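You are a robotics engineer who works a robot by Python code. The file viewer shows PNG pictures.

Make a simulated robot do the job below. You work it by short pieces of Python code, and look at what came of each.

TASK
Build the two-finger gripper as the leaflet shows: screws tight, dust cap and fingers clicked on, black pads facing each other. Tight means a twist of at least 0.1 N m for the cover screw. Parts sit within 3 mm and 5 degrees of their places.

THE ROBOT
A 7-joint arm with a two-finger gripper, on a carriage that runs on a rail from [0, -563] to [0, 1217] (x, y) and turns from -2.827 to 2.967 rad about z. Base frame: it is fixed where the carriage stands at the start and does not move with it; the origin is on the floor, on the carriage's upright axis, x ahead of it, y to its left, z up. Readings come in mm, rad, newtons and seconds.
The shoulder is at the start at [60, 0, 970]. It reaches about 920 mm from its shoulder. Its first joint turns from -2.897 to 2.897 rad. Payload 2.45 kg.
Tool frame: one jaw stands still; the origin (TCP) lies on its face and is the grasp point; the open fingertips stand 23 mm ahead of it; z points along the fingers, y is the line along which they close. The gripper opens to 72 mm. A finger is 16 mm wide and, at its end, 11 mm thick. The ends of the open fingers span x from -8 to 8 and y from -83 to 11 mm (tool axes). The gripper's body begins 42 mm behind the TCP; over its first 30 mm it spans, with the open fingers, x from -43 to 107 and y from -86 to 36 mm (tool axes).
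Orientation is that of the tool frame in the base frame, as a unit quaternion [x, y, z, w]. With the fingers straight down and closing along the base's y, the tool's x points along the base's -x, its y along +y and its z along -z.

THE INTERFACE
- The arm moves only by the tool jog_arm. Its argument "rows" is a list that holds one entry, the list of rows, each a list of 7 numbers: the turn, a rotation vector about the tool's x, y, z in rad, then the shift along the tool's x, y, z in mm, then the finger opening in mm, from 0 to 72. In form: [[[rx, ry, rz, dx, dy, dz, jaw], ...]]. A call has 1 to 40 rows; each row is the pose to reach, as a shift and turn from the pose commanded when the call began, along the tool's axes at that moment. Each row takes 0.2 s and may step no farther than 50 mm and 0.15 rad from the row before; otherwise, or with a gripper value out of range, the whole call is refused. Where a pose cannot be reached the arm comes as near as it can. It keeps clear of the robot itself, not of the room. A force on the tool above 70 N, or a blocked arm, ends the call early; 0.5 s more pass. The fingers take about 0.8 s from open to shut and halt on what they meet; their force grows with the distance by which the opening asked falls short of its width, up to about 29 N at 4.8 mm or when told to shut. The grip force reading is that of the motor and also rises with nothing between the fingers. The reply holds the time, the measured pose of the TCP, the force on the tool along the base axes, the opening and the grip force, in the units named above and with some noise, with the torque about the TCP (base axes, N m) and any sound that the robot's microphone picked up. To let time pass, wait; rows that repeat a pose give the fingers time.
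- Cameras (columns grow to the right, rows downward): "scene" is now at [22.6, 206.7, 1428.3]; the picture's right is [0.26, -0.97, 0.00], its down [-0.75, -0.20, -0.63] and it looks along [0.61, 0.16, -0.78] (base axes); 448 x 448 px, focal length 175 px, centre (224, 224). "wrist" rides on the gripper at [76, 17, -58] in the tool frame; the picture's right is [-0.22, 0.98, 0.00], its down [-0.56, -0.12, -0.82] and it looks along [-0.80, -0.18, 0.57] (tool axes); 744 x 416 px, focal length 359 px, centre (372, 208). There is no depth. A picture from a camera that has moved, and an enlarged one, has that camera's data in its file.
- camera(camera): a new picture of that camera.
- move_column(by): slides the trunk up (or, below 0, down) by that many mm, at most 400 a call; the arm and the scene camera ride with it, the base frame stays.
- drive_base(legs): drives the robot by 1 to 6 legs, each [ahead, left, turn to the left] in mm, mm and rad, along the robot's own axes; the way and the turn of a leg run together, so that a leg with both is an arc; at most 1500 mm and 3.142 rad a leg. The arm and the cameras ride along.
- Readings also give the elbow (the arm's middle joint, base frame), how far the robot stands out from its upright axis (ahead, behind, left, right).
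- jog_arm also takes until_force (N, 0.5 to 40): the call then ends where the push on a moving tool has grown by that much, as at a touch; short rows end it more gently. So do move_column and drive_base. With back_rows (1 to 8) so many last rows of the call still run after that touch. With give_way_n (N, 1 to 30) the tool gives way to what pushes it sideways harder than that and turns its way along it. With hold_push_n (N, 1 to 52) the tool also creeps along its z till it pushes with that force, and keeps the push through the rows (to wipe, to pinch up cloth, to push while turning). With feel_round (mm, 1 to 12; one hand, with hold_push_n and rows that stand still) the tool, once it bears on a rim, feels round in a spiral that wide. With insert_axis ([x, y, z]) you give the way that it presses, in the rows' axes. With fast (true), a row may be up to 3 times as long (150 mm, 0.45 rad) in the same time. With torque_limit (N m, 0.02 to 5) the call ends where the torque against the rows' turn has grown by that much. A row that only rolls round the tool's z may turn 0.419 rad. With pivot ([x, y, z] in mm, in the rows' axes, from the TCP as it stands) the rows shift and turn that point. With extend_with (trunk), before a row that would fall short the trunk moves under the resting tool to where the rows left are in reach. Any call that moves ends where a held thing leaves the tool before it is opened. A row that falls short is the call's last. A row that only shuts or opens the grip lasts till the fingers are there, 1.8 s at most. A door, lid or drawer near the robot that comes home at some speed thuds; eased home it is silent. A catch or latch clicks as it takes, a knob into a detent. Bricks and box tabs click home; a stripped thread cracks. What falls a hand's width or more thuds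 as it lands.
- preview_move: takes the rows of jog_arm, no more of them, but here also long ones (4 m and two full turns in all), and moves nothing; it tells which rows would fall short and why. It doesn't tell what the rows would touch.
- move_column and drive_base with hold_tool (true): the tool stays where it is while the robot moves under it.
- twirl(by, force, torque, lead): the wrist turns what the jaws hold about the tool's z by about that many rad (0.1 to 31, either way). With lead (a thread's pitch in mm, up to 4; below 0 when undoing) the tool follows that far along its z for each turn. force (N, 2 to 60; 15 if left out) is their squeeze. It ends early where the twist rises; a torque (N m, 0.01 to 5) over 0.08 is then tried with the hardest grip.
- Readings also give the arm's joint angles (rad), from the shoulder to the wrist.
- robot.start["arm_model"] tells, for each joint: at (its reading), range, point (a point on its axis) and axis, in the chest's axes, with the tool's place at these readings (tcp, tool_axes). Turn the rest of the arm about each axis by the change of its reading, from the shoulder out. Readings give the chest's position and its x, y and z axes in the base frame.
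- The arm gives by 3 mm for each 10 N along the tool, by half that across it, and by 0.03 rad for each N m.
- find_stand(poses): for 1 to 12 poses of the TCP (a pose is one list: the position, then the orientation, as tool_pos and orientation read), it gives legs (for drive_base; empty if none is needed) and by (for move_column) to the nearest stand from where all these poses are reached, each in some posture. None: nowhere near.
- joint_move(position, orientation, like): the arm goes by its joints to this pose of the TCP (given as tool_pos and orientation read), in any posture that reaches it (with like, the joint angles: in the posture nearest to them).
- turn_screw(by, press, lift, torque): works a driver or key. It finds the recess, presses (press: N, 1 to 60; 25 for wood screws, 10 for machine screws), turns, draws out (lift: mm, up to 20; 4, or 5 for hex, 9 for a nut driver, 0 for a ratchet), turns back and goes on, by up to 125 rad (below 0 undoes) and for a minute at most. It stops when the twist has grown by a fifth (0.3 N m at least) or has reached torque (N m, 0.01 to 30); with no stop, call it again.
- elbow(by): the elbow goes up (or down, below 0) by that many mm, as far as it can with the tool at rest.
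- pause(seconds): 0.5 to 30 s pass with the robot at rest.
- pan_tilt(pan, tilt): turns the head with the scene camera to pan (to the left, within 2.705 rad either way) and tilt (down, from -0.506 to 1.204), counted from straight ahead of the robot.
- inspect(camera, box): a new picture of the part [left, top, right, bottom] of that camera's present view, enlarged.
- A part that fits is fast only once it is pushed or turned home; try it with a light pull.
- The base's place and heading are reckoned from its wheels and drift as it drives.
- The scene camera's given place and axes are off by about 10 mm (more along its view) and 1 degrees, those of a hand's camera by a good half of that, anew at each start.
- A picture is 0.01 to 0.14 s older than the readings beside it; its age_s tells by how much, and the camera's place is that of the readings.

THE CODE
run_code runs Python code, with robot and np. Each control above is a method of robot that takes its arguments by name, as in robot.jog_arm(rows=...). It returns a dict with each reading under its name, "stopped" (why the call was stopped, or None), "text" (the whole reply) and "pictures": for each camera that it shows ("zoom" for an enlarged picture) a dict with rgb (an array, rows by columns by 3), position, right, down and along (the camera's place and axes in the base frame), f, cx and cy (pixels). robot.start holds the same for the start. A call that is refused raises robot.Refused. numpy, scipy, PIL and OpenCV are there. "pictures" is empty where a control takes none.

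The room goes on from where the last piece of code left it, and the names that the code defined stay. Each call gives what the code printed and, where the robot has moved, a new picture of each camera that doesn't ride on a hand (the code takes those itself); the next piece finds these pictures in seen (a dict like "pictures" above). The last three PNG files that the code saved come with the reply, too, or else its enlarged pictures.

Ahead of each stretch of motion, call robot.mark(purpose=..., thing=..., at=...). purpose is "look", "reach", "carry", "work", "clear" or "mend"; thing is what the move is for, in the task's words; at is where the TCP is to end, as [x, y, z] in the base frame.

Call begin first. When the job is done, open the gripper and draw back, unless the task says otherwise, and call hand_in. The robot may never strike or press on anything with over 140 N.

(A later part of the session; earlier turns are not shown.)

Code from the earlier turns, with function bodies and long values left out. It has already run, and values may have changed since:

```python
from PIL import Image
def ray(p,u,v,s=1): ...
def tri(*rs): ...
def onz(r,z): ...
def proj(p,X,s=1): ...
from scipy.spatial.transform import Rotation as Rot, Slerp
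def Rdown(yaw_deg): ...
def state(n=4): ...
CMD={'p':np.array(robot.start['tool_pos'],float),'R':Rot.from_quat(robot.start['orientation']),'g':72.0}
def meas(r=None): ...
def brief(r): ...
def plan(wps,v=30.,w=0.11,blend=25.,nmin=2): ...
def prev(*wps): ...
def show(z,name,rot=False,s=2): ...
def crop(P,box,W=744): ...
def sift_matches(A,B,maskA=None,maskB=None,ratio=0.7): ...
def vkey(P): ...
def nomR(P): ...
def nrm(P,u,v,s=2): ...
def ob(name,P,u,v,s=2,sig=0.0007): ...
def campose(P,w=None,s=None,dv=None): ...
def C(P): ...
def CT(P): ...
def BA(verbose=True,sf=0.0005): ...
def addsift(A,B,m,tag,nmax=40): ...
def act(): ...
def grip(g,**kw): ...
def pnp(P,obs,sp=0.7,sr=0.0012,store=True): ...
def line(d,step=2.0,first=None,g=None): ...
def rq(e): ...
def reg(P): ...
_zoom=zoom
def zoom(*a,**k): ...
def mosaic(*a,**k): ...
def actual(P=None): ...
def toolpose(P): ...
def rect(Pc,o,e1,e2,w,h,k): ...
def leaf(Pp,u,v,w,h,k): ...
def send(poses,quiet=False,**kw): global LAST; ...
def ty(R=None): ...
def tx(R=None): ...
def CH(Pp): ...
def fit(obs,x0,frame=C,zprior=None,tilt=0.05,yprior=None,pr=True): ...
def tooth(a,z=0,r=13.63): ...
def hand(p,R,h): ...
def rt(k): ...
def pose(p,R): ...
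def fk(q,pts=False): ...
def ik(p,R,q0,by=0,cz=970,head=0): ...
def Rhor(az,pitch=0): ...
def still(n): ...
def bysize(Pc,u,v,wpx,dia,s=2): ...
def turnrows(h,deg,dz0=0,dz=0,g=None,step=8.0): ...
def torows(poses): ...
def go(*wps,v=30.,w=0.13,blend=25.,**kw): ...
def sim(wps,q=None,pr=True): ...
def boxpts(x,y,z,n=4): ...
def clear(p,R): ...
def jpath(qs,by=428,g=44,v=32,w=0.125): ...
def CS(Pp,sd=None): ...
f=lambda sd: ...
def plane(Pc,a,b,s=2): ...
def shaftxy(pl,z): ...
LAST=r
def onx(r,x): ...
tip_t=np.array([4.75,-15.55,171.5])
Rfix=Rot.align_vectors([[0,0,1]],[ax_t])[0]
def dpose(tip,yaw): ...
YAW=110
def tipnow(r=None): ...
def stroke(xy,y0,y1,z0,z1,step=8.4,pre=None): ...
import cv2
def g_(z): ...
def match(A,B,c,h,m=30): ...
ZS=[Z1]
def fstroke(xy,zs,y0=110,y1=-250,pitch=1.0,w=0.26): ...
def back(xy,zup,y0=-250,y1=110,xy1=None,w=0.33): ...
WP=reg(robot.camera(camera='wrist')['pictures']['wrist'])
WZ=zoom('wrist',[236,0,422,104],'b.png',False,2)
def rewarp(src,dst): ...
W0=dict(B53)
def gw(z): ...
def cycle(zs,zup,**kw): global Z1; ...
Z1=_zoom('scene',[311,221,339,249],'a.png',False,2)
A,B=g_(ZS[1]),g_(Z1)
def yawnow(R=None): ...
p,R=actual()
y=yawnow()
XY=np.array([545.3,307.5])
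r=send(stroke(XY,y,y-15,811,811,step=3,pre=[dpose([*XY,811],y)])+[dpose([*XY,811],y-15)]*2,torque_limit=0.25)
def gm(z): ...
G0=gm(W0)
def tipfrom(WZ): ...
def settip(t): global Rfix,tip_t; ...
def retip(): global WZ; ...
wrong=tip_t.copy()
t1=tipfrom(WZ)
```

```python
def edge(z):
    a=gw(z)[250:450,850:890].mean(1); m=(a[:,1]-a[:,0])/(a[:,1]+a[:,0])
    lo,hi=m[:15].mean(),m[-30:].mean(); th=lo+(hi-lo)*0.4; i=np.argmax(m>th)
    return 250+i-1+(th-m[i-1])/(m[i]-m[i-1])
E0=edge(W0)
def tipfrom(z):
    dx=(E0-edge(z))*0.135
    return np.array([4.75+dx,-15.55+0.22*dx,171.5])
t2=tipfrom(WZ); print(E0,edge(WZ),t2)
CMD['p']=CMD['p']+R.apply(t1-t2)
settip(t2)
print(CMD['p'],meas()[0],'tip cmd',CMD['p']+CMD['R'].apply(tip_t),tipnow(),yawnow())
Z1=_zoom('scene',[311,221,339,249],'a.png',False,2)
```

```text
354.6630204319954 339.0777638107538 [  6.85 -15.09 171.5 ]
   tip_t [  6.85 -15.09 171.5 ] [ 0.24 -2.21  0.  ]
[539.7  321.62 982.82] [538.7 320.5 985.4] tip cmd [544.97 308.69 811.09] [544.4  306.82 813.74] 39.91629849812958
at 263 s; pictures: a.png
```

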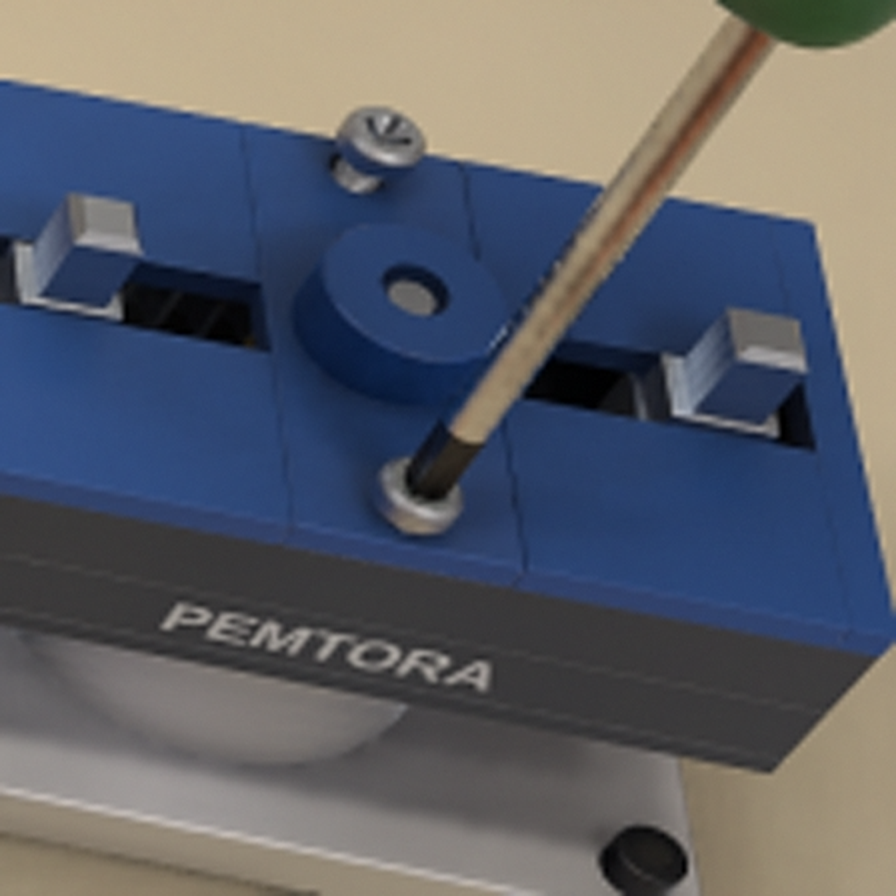

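```python
def torows(poses):
    Ri=CMD['R'].inv(); out=[]; pv=np.zeros(3)
    for p,R,g in poses:
        v=(Ri*R).as_rotvec(); n=np.linalg.norm(v)
        if n>1e-3:
            v=min([v,v-2*np.pi*v/n,v+2*np.pi*v/n],key=lambda c:np.linalg.norm(c-pv))
        pv=v; out.append([*map(float,v),*map(float,Ri.apply(np.array(p,float)-CMD['p'])),float(g)])
    return out
Y0,Y1=110,-254
XY=np.array([545.3,307.7])
r=send(stroke(XY,39.9,Y1,811,810.3,step=8.3),torque_limit=0.2)
print('tip meas',tipnow(),yawnow())
def swingback(zup,xy1=None):
    global Z1
    retip()
    b=back(XY,zup,y0=Y1,y1=Y0,xy1=xy1)
    r=send(b,fast=True)
    print('tip meas',tipnow(),'tip cmd',CMD['p']+CMD['R'].apply(tip_t))
if not r['stopped']: swingback(821.5)
Z1=_zoom('scene',[311,221,339,249],'a.png',False,2); ZS.append(Z1)
A,B=g_(ZS[1]),g_(Z1)
print(match(A,B,(380,650),(120,40)),match(A,B,(420,495),(30,30)))
```

```text
t 271.2 pos [529.2 302.3 984.3] cmd [530.04 303.59 981.87] rot err [ 0.15 -0.12 -0.38] F [-0.8, 0.6, 8.7] M [0.17, 0.16, 0.07] gap 32.5 gf 29.3 stop None
    joint angles: [-0.546, 1.206, -1.744, 1.765, 0.468, 2.101, 2.452] | joints allow a turn about the tool's z of: [1.222, -6.283]
tip meas [544.86 306.77 812.77] 106.00000000000004
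   tip_t [  7.85 -14.87 171.5 ] [ 0.31 -2.54  0.  ]
t 276.0 pos [529.6 301.7 992. ] cmd [530.37 302.53 993.1 ] rot err [-0.07 -0.3  -0.38] F [-0.2, 0.1, -0.9] M [0.04, 0.0, 0.03] gap 32.5 gf 28.9 stop None
    joint angles: [0.223, 0.422, -0.07, 1.752, -0.234, 1.157, -2.564] | joints allow a turn about the tool's z of: [6.283, -1.047]
tip meas [545.48 306.56 820.48] tip cmd [545.3 307.7 821.5]
(array([-2.79,  4.4 ]), np.float32(0.9875791)) (array([-5.62,  8.88]), np.float32(0.9665466))
at 276 s; pictures: scene, b.png, a.png
```

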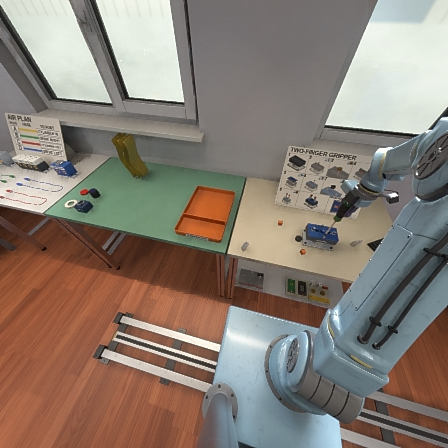

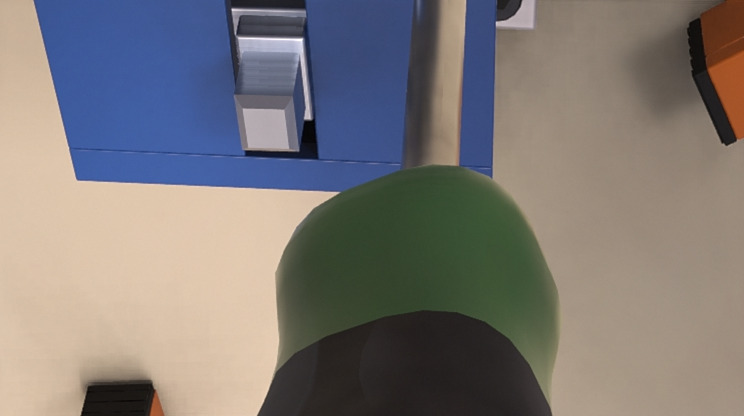

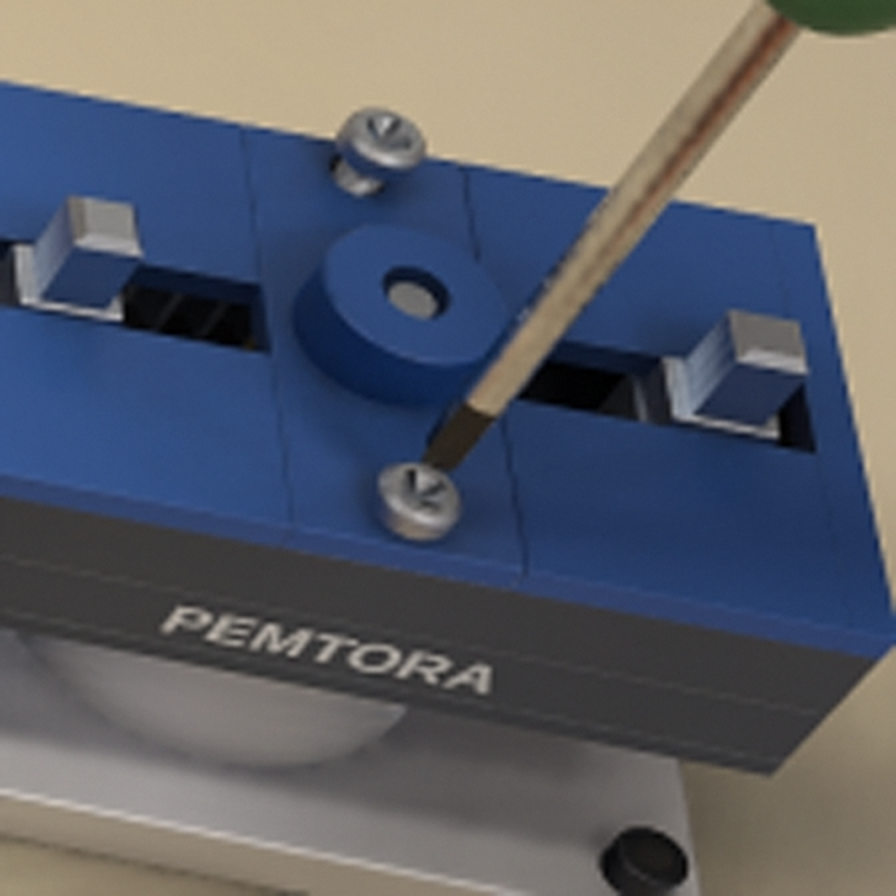

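```python
def look(c=(418,500)):
    global Z1
    Z1=_zoom('scene',[311,221,339,249],'a.png',False,2); ZS.append(Z1)
    A,B=g_(ZS[-2]),g_(Z1)
    a,b=match(A,B,(380,650),(120,40)),match(A,B,c,(30,30)); print(a,b,'sank',(b[0]-a[0])@[-3.1,4.3]/28.1)
r=send(fstroke(XY,810.0,y0=Y0,y1=Y1,w=0.21),fast=True,torque_limit=0.2)
print('tip meas',tipnow(),yawnow())
if not r['stopped']: swingback(820.5)
look()
```

```text
t 282.8 pos [536.2 293.5 984.1] cmd [536.57 294.61 980.7 ] rot err [0. 0. 0.] F [0.6, -0.6, 0.5] M [0.01, 0.09, 0.03] gap 32.5 gf 28.7 stop stopped in row 32: the torque grew by the amount asked; the commanded pose is now the measured one
    joint angles: [-0.529, 1.044, -1.555, 1.717, 0.452, 1.841, 1.915] | joints allow a turn about the tool's z of: [1.92, -6.283] | stopped in row 32: the torque grew by the amount asked; the commanded pose is now the measured one
tip meas [545.62 307.34 812.59] -209.69406199010203
(array([ 2.87, -4.15]), np.float32(0.9845945)) (array([0.77, 0.85]), np.float32(0.70831174)) sank 0.9970697380894018
at 283 s; pictures: scene, a.png
```

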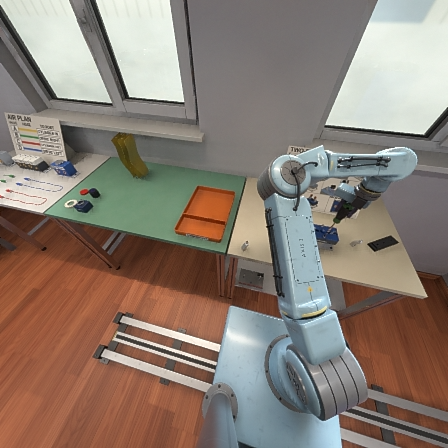

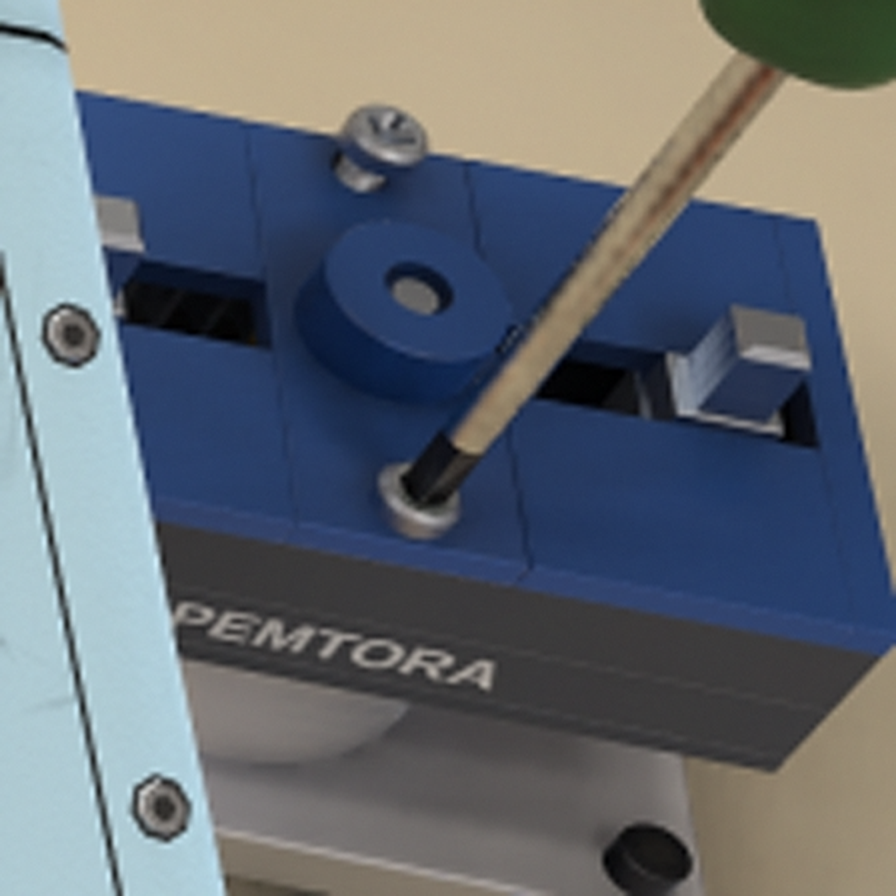

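```python
def resync():
    retip()
    p,R=actual(); t=p+R.apply(tip_t); print('resync',t,yawnow(R))
    CMD['R']=R; CMD['p']=np.array([*XY,t[2]])-R.apply(tip_t)
    return yawnow(),t[2]
y,z=resync()
r=send(stroke(XY,y,y-12,z-3.5,z-3.5,step=2,pre=[dpose([*XY,z-3.5],y)])+[dpose([*XY,z-3.5],y-12)]*2,torque_limit=0.35)
print('tip meas',tipnow(),yawnow())
def twist(r=None):
    r=r or LAST; p,R=meas(r); F=np.array(r['force']); M=np.array(r['moment']); return (M-np.cross(R.apply(tip_t),F))
print(twist())
```

```text
tip_t [  8.82 -14.65 171.5 ] [ 0.38 -2.86  0.  ]
resync [547.66 306.62 811.68] -209.62936798493809
t 284.7 pos [536.  293.9 983.9] cmd [534.62 296.06 979.8 ] rot err [-0.14 -0.1   0.77] F [-0.8, -0.6, 11.0] M [0.07, 0.18, 0.27] gap 32.5 gf 29.3 stop None
    mean force: [-1.67, -0.58, 9.4] | joint angles: [-0.531, 1.082, -1.595, 1.719, 0.452, 1.906, 2.056] | joints allow a turn about the tool's z of: [1.745, -6.283]
tip meas [546.82 305.27 812.27] -221.62936798493809
[-22.   -18.1   -2.33]
at 285 s; pictures: scene, b.png
```

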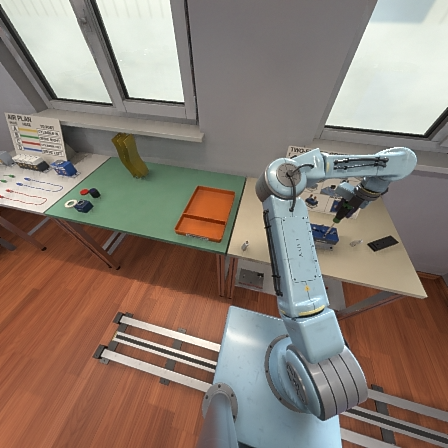

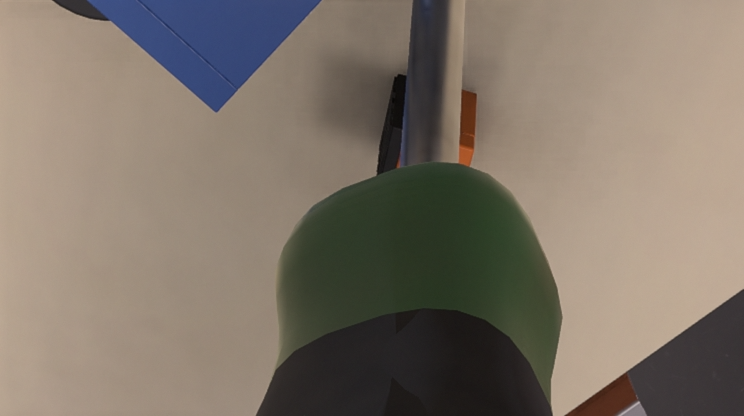

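```python
y=yawnow(); retip()
XB=np.array([605.4,307.6])
robot.mark(purpose='reach',thing='cover screw',at=[float(x) for x in dpose([*XB,826],110)[0]])
b=back(XY,827.5,y0=y+2,y1=Y0,xy1=XB)
b=[dpose([*XY,818],y+2)]+b[:-1]+[dpose([*XB,826],Y0)]
r=send(b,fast=True)
XY=XB.copy()
print('tip meas',tipnow(),'tip cmd',CMD['p']+CMD['R'].apply(tip_t))
Z1=_zoom('scene',[311,216,339,244],'a.png',False,2); ZS.append(Z1)
WZ=zoom('wrist',[236,0,422,104],'b.png',False,2); print(tipfrom(WZ))
```

```text
tip_t [  8.69 -14.68 171.5 ] [ 0.37 -2.82  0.  ]
t 289.6 pos [591.8 300.1 998.2] cmd [590.47 302.43 997.62] rot err [ 0.03 -0.2  -0.12] F [-0.8, 0.6, -0.6] M [-0.01, 0.03, 0.01] gap 32.5 gf 28.9 stop None
    joint angles: [0.25, 0.553, -0.003, 1.499, -0.312, 1.307, -2.564] | joints allow a turn about the tool's z of: [6.283, -0.873]
tip meas [607.34 305.33 826.63] tip cmd [605.4 307.6 826. ]
[  8.51 -14.72 171.5 ]
at 290 s; pictures: scene, a.png, b.png
```

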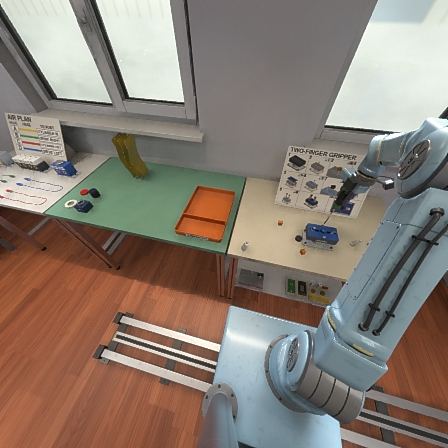

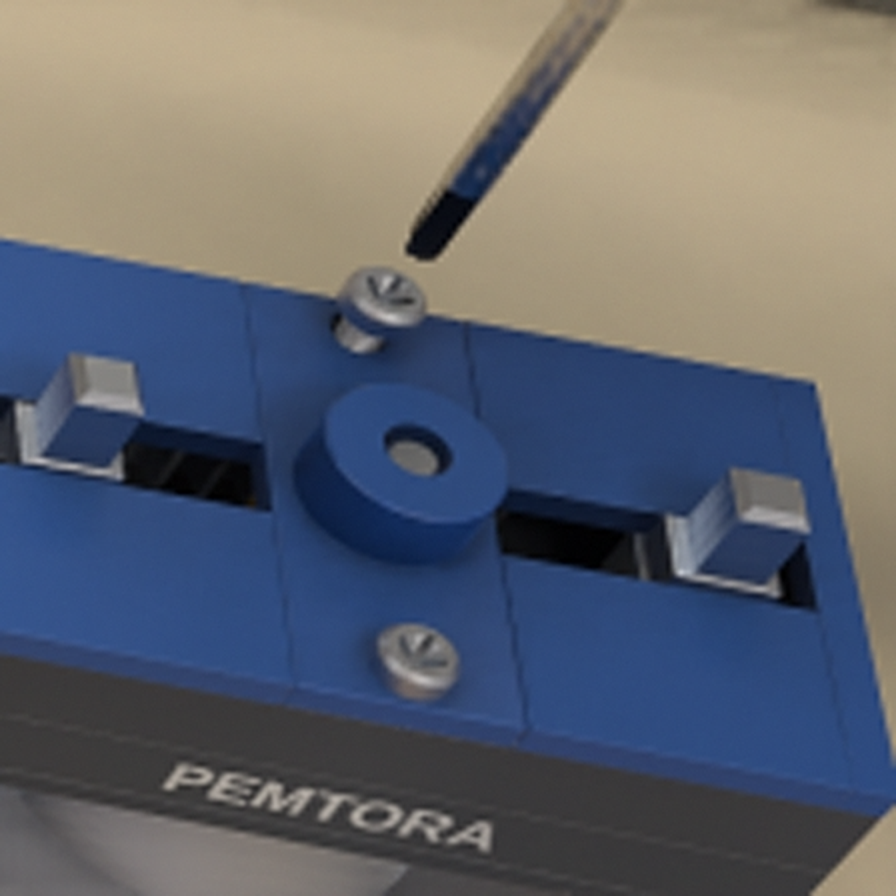

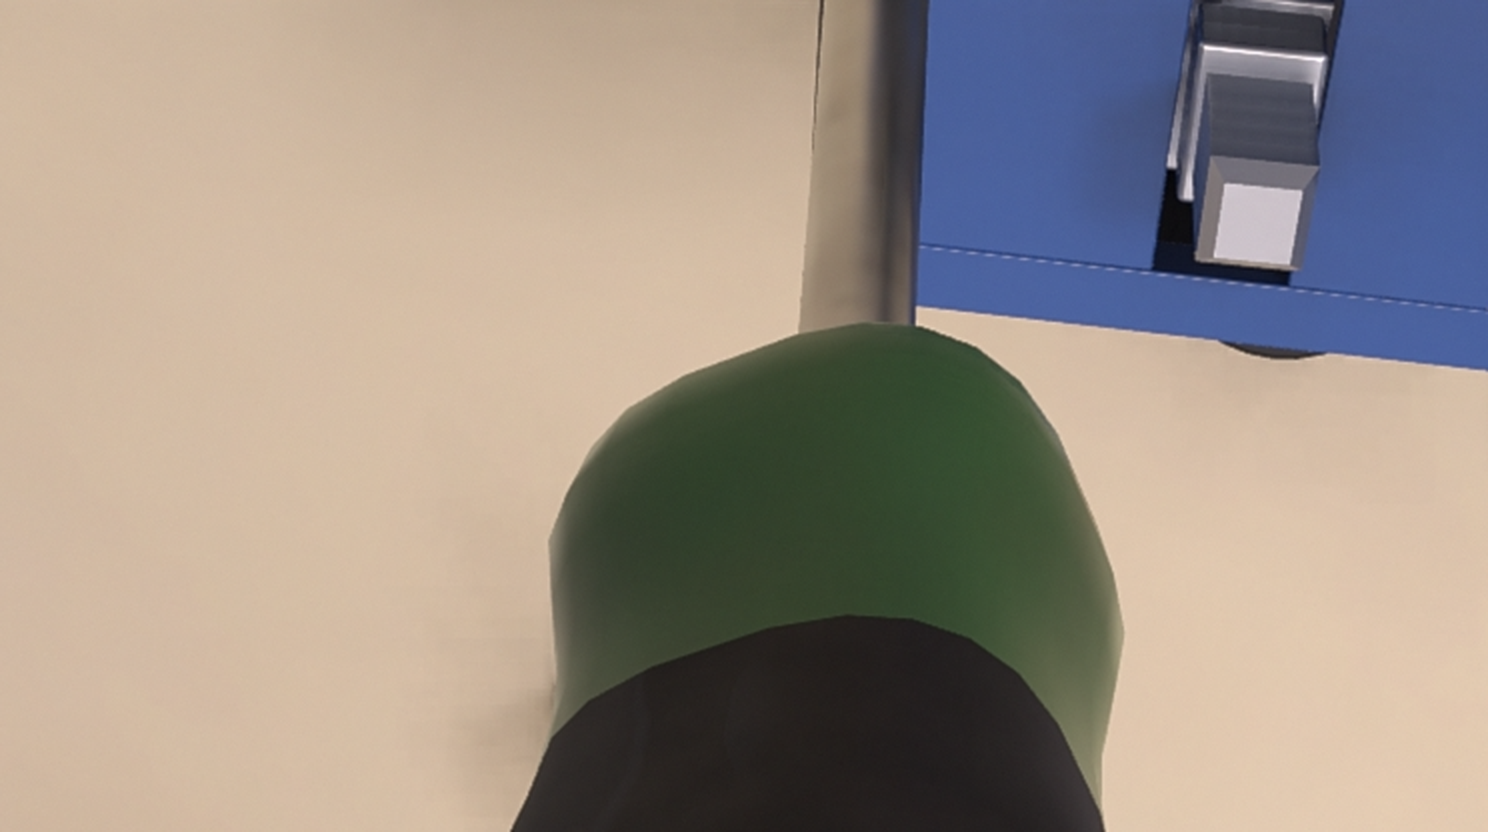

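```python
a,b=onz(ray(C(WZ),1152,270,2),809.9),onz(ray(C(WZ),1290,286,2),809.9); print(a,b,(a+b)/2, onz(ray(C(WZ),1258,224,2),825.9),onz(ray(C(WZ),916,307,2),809.9))
pl=[plane(C(WZ),(874,0),(857,325)), plane(CS(Z1),(417,254),(602,0))]
print(shaftxy(pl,826), onz(ray(CS(Z1),386,287,2),819.9), onz(ray(CS(Z1),421,648,2),814.8), onz(ray(CS(Z1),417,254,2),826))
```

```text
[581.15 364.39 809.9 ] [568.56 364.33 809.9 ] [574.86 364.36 809.9 ] [574.73 349.65 825.9 ] [601.9 370.6 809.9]
[607.85 305.62] [605.13 308.   819.9 ] [545.19 307.13 814.8 ] [606.63 306.29 826.  ]
at 290 s; pictures: none, as the robot has not moved
```

```python
CMD['p']=CMD['p']+[2.5,-2.0,0.3]
robot.mark(purpose='work',thing='cover screw',at=[float(x) for x in dpose([*XY,811],YAW)[0]])
r=send([dpose([*XY,z],Y0) for z in (824,821,818.5,816.5)])
Z1=_zoom('scene',[311,216,339,244],'a.png',False,2)
```

```text
t 290.7 pos [588.6 303.1 992. ] cmd [590.47 302.43 988.12] rot err [ 0.   -0.04 -0.05] F [-0.7, -0.4, 7.3] M [0.02, 0.08, 0.0] gap 32.5 gf 29.0 stop None
    joint angles: [0.246, 0.555, -0.002, 1.522, -0.305, 1.283, -2.552] | joints allow a turn about the tool's z of: [6.283, -0.873]
at 291 s; pictures: scene, a.png
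```

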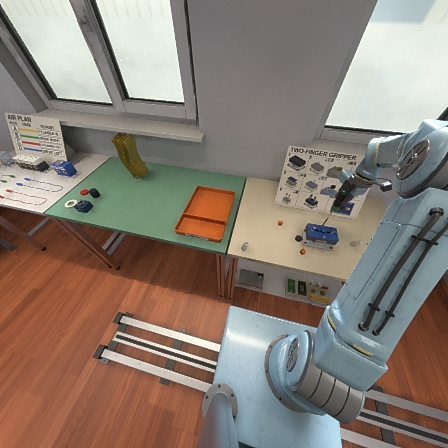

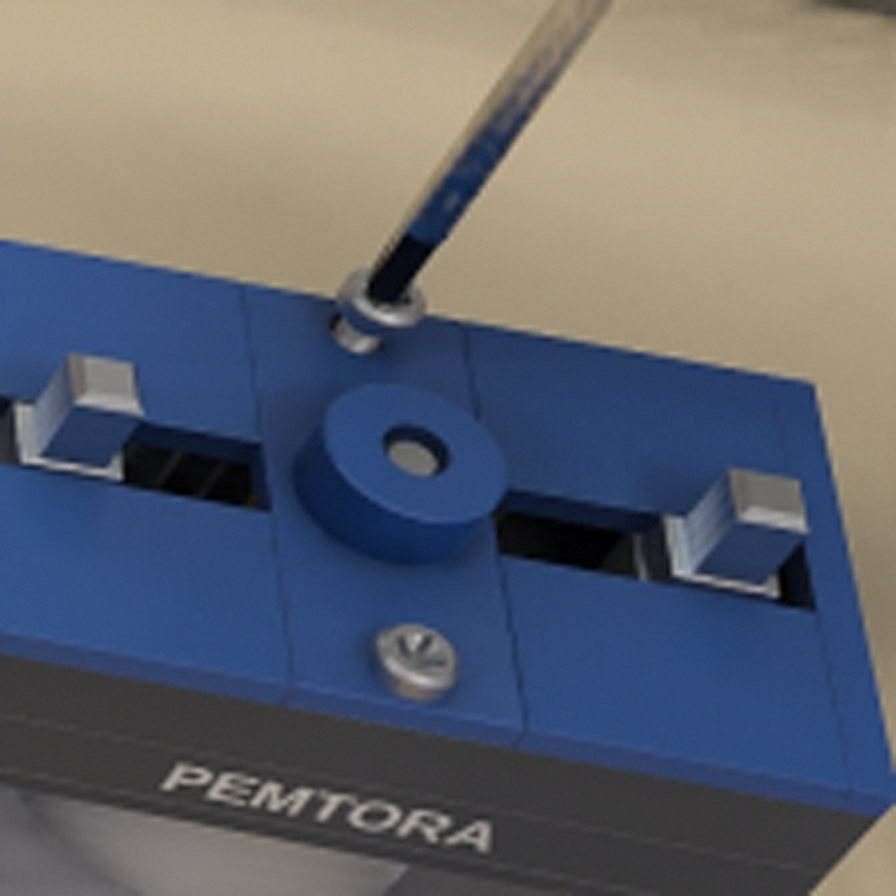

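```python
HB=[np.array([382.,296.])]
def look():
    global Z1
    Z1=_zoom('scene',[311,216,339,244],'a.png',False,2); ZS.append(Z1)
    A,B=g_(ZS[-2]),g_(Z1); c=tuple(int(round(x)) for x in HB[-1])
    a,b=match(A,B,(380,810),(120,40)),match(A,B,c,(30,24)); HB.append(HB[-1]+b[0]); print(a,b,'sank',(b[0]-a[0])@[-3.1,4.3]/28.1)
ps=fstroke(XY,813.8,y0=Y0,y1=Y1,w=0.25)[2:]
r=send(ps,fast=True,torque_limit=0.2)
print('tip meas',tipnow(),yawnow())
if not r['stopped']: swingback(824.5)
look()
```

```text
t 296.8 pos [587.9 304.5 987.6] cmd [590.14 303.49 984.41] rot err [-0.41 -0.66  0.25] F [-0.6, -0.3, 6.3] M [-0.06, -0.1, 0.0] gap 32.5 gf 29.0 stop None
    joint angles: [-0.471, 1.241, -1.724, 1.543, 0.487, 2.197, 2.532] | joints allow a turn about the tool's z of: [1.047, -6.283]
tip meas [605.12 307.47 816.14] 105.99999999999999
   tip_t [  9.96 -14.4  171.5 ] [ 0.47 -3.24  0.  ]
t 301.6 pos [588.  303.7 997.4] cmd [590.47 302.43 996.17] rot err [-0.08 -0.2  -0.05] F [0.2, 0.4, -0.9] M [-0.01, 0.02, -0.01] gap 32.5 gf 28.9 stop None
    joint angles: [0.257, 0.545, 0.012, 1.517, -0.312, 1.299, -2.553] | joints allow a turn about the tool's z of: [6.283, -0.873]
tip meas [603.54 308.61 825.78] tip cmd [605.4 307.6 824.5]
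(array([ 1.87, -4.15]), np.float32(0.98976785)) (array([4.27, 1.89]), np.float32(0.74567443)) sank 0.6597894074070495
at 302 s; pictures: scene, b.png, a.png
```

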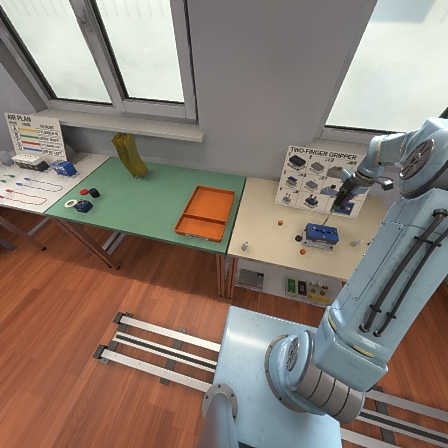

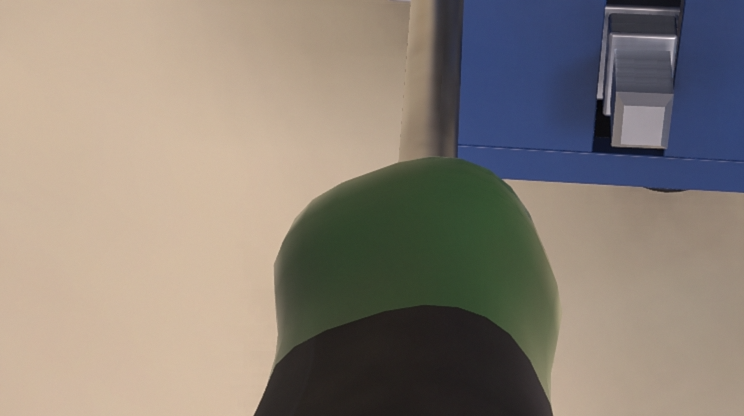

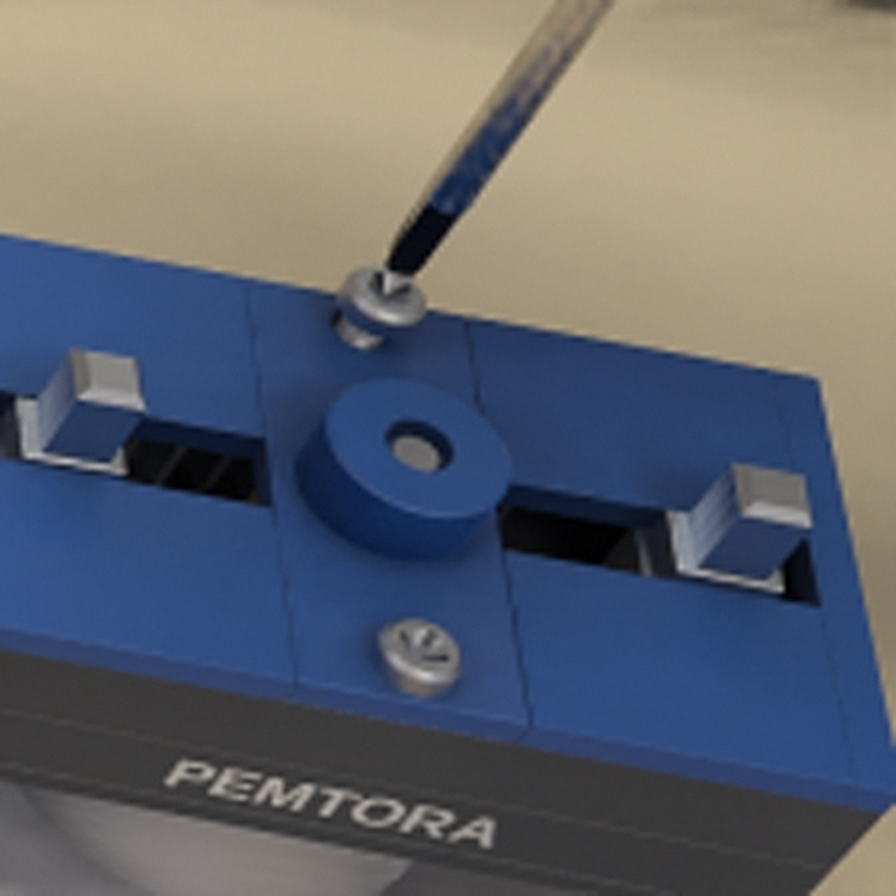

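```python
HB[-1]=np.array([381.,301.])
r=send(fstroke(XY,812.3,y0=Y0,y1=Y1,w=0.27),fast=True,torque_limit=0.2)
print('tip meas',tipnow(),yawnow())
if not r['stopped']: swingback(824.0)
look()
```

```text
t 307.7 pos [586.9 304.2 987. ] cmd [590.14 303.49 982.95] rot err [-0.2  -0.59 -0.17] F [-1.0, -0.5, 7.3] M [-0.05, -0.14, -0.03] gap 32.5 gf 28.9 stop None
    joint angles: [-0.469, 1.229, -1.705, 1.541, 0.489, 2.182, 2.552] | joints allow a turn about the tool's z of: [1.047, -6.283]
tip meas [603.92 307.67 815.49] 105.99999999999999
   tip_t [ 11.59 -14.05 171.5 ] [ 0.59 -3.78  0.  ]
t 312.6 pos [588.  303.4 994.3] cmd [590.47 302.44 995.74] rot err [ 0.01 -0.17  0.13] F [0.0, -0.1, -0.9] M [-0.01, 0.01, 0.0] gap 32.5 gf 28.7 stop None
    joint angles: [0.283, 0.55, 0.045, 1.513, -0.321, 1.304, -2.553] | joints allow a turn about the tool's z of: [6.283, -0.873]
tip meas [603.42 308.64 822.61] tip cmd [605.4 307.6 824. ]
(array([-1.47,  2.17]), np.float32(0.97807056)) (array([-4.21,  6.35]), np.float32(0.9758357)) sank 0.940412282254348
at 313 s; pictures: scene, b.png, a.png
```

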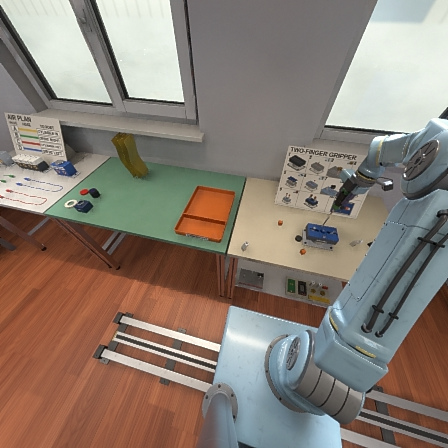

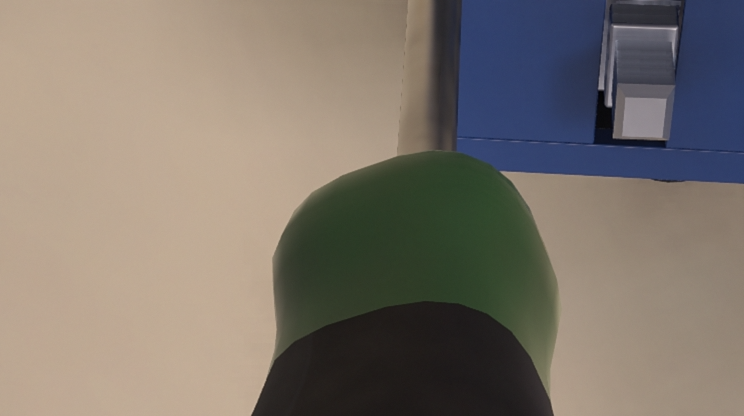

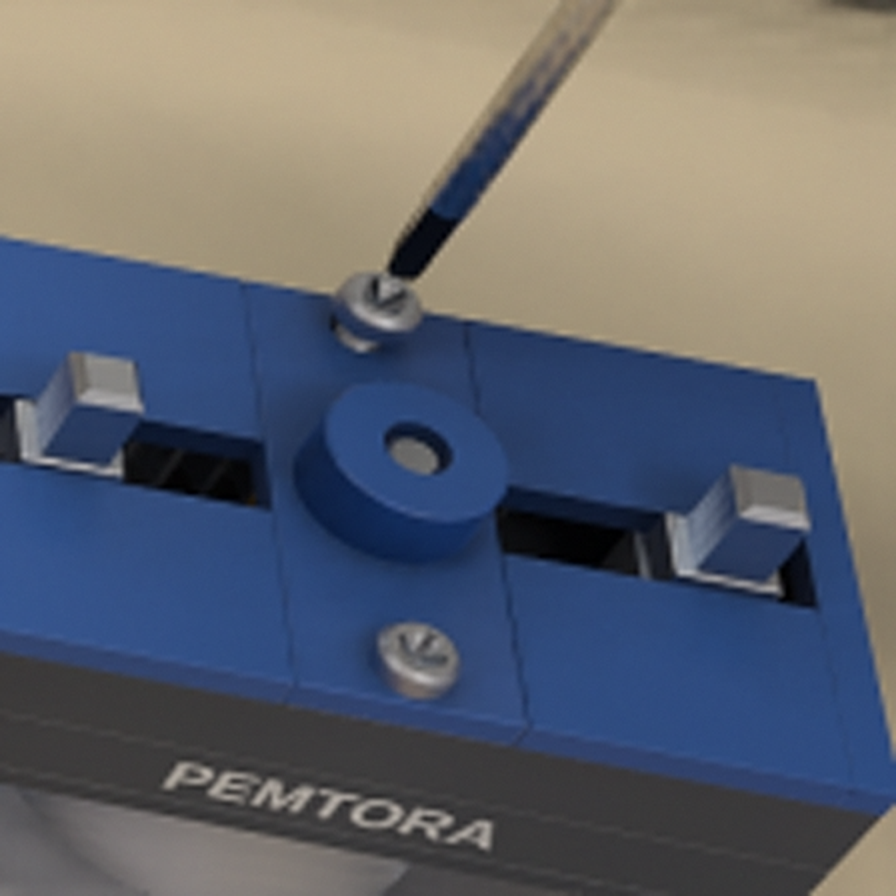

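```python
r=send(fstroke(XY,811.4,y0=Y0,y1=Y1,w=0.25),fast=True,torque_limit=0.2)
print('tip meas',tipnow(),yawnow())
if not r['stopped']: swingback(823.0)
look()
```

```text
t 319.0 pos [586.1 303.9 987. ] cmd [590.14 303.49 982.13] rot err [ 0.19 -0.91  0.16] F [-0.1, -0.1, 8.9] M [0.03, -0.23, 0.0] gap 32.1 gf 29.1 stop None
    joint angles: [-0.468, 1.215, -1.688, 1.548, 0.492, 2.173, 2.546] | joints allow a turn about the tool's z of: [1.047, -6.283]
tip meas [604.06 308.63 815.54] 105.99999999999997
   tip_t [ 14.06 -13.5  171.5 ] [ 0.77 -4.6   0.  ]
t 323.8 pos [588.  302.7 994.9] cmd [590.47 302.44 994.88] rot err [-0.05  0.03 -0.11] F [0.2, -0.6, -0.9] M [-0.05, 0.02, 0.04] gap 32.1 gf 29.4 stop None
    joint angles: [0.298, 0.555, 0.063, 1.51, -0.321, 1.309, -2.552] | joints allow a turn about the tool's z of: [6.283, -0.873]
tip meas [602.85 307.67 823.01] tip cmd [605.4 307.6 823. ]
(array([0.13, 0.06]), np.float32(0.9995071)) (array([-2.6 ,  4.35]), np.float32(0.980612)) sank 0.9567834498672297
at 324 s; pictures: scene, b.png, a.png
```

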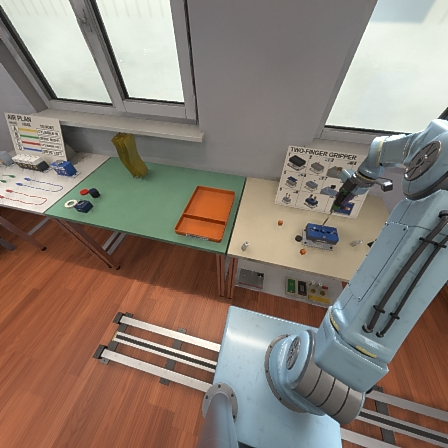

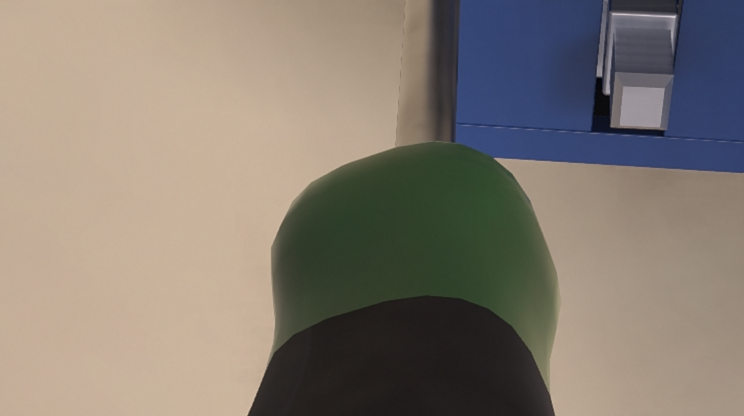

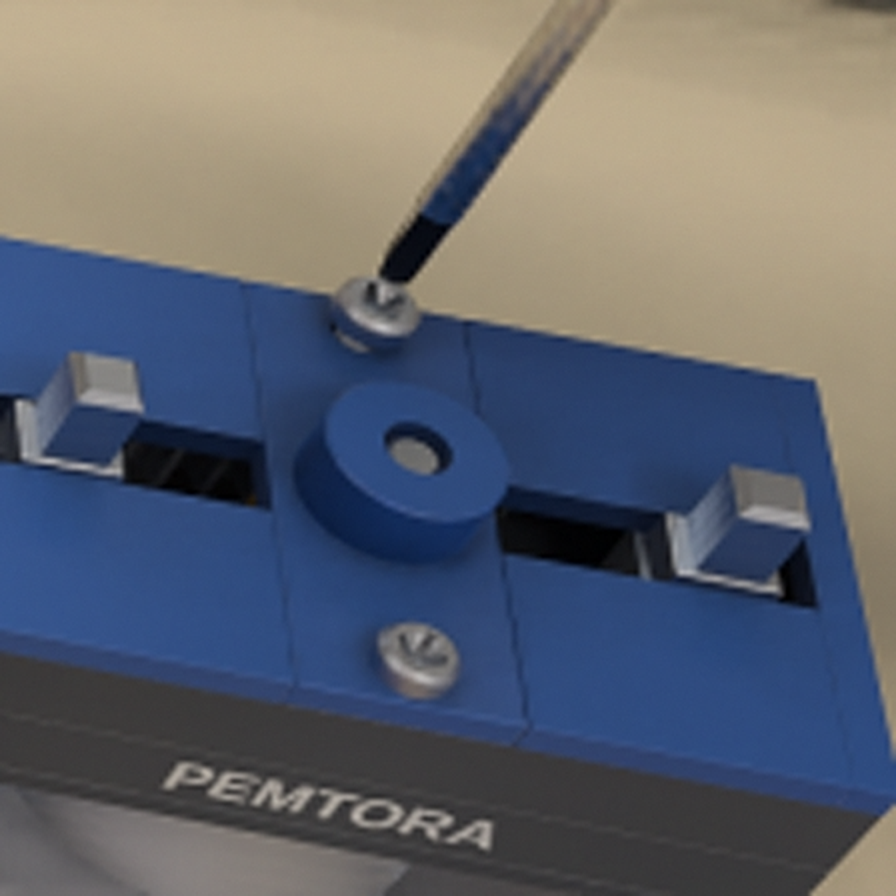

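```python
WP2=reg(robot.camera(camera='wrist')['pictures']['wrist'])
Image.fromarray(np.concatenate([WP['rgb'][:350,200:470],WP2['rgb'][:350,200:470]],1)).resize((1620,1050),Image.LANCZOS).save('a.png')
```

```text
at 324 s; pictures: a.png
```

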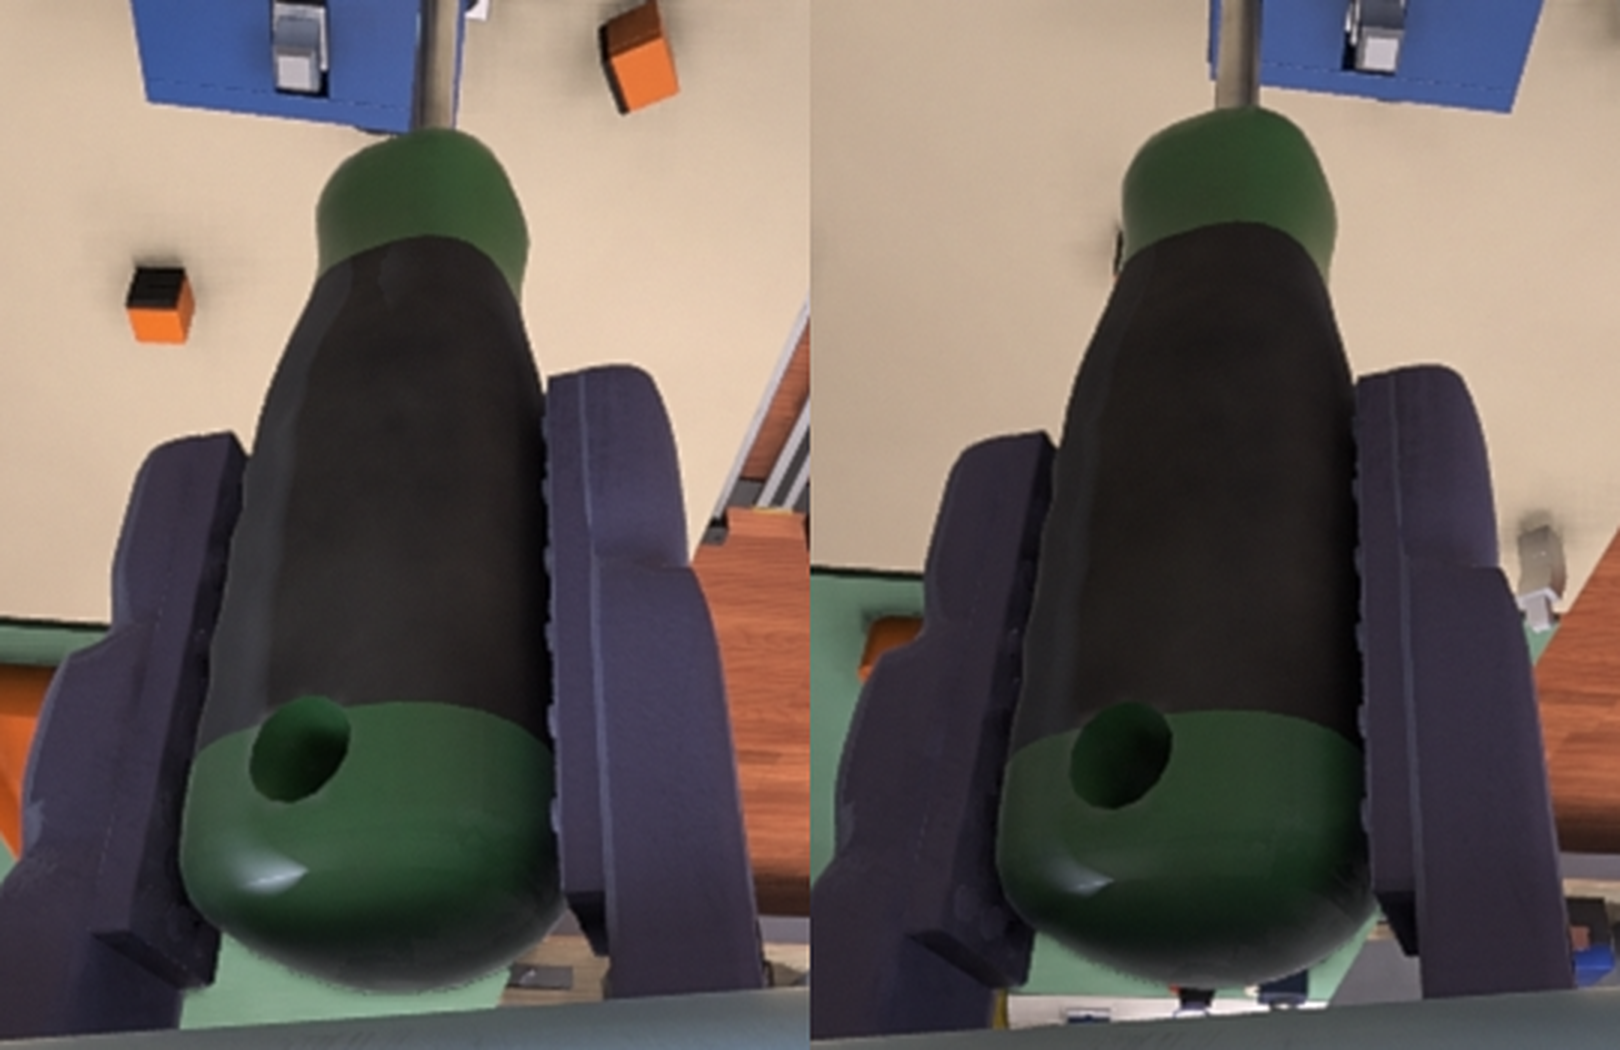

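```python
XY=np.array([605.9,307.5])
r=send(fstroke(XY,810.6,y0=Y0,y1=Y1,w=0.23),fast=True,torque_limit=0.2)
print('tip meas',tipnow(),yawnow())
if not r['stopped']: swingback(822.0)
look()
```

```text
t 331.1 pos [587.4 303.4 984.8] cmd [590.64 303.39 981.47] rot err [-0.07 -0.38  0.02] F [-1.3, 0.7, 6.7] M [0.07, 0.07, 0.03] gap 32.1 gf 29.1 stop None
    joint angles: [-0.459, 1.211, -1.672, 1.539, 0.483, 2.178, 2.555] | joints allow a turn about the tool's z of: [1.047, -6.283]
tip meas [603.81 307.29 813.02] 105.99999999999999
   tip_t [ 16.16 -13.04 171.5 ] [ 0.92 -5.3   0.  ]
t 336.0 pos [588.2 303.6 994.3] cmd [590.97 302.34 994.03] rot err [-0.04 -0.42 -0.2 ] F [-0.1, -0.1, -0.8] M [0.0, 0.05, 0.05] gap 32.1 gf 29.1 stop None
    joint angles: [0.323, 0.557, 0.098, 1.511, -0.326, 1.306, -2.543] | joints allow a turn about the tool's z of: [6.283, -0.873]
tip meas [604.42 308.6  822.38] tip cmd [605.9 307.5 822. ]
(array([-0.6 ,  3.28]), np.float32(0.9798971)) (array([-4.13,  7.42]), np.float32(0.98059946)) sank 1.022784843457551
at 336 s; pictures: scene, b.png, a.png
```

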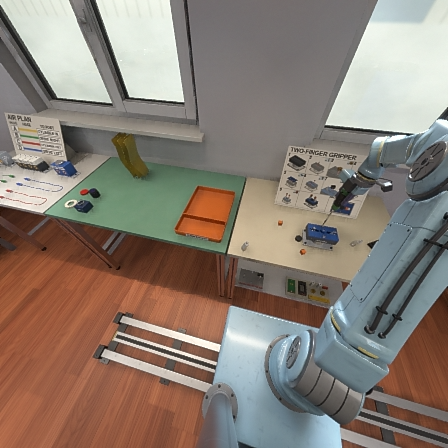

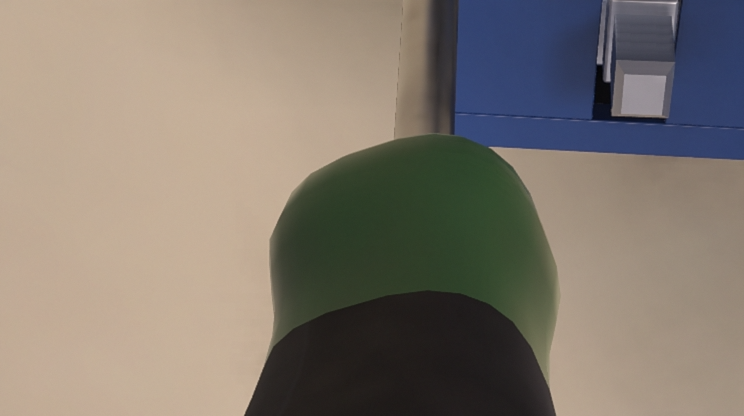

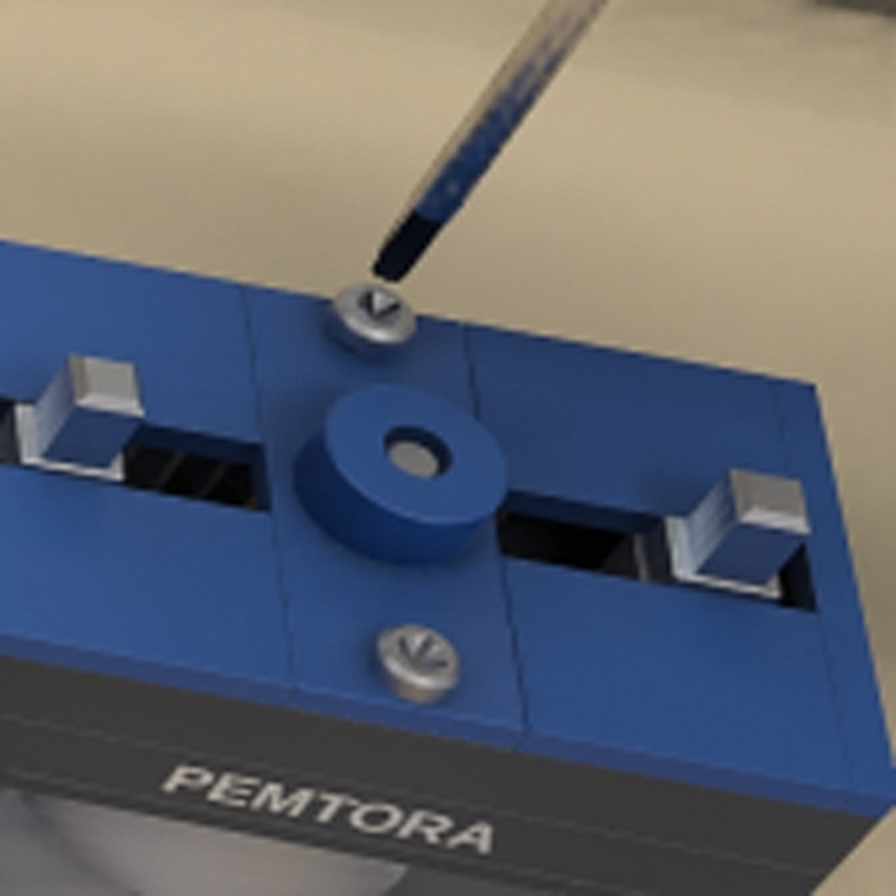

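```python
WZ=zoom('wrist',[236,0,422,104],'b.png',False,2); print(tipfrom(WZ))
```

```text
[ 16.59 -12.95 171.5 ]
at 336 s; pictures: b.png
```

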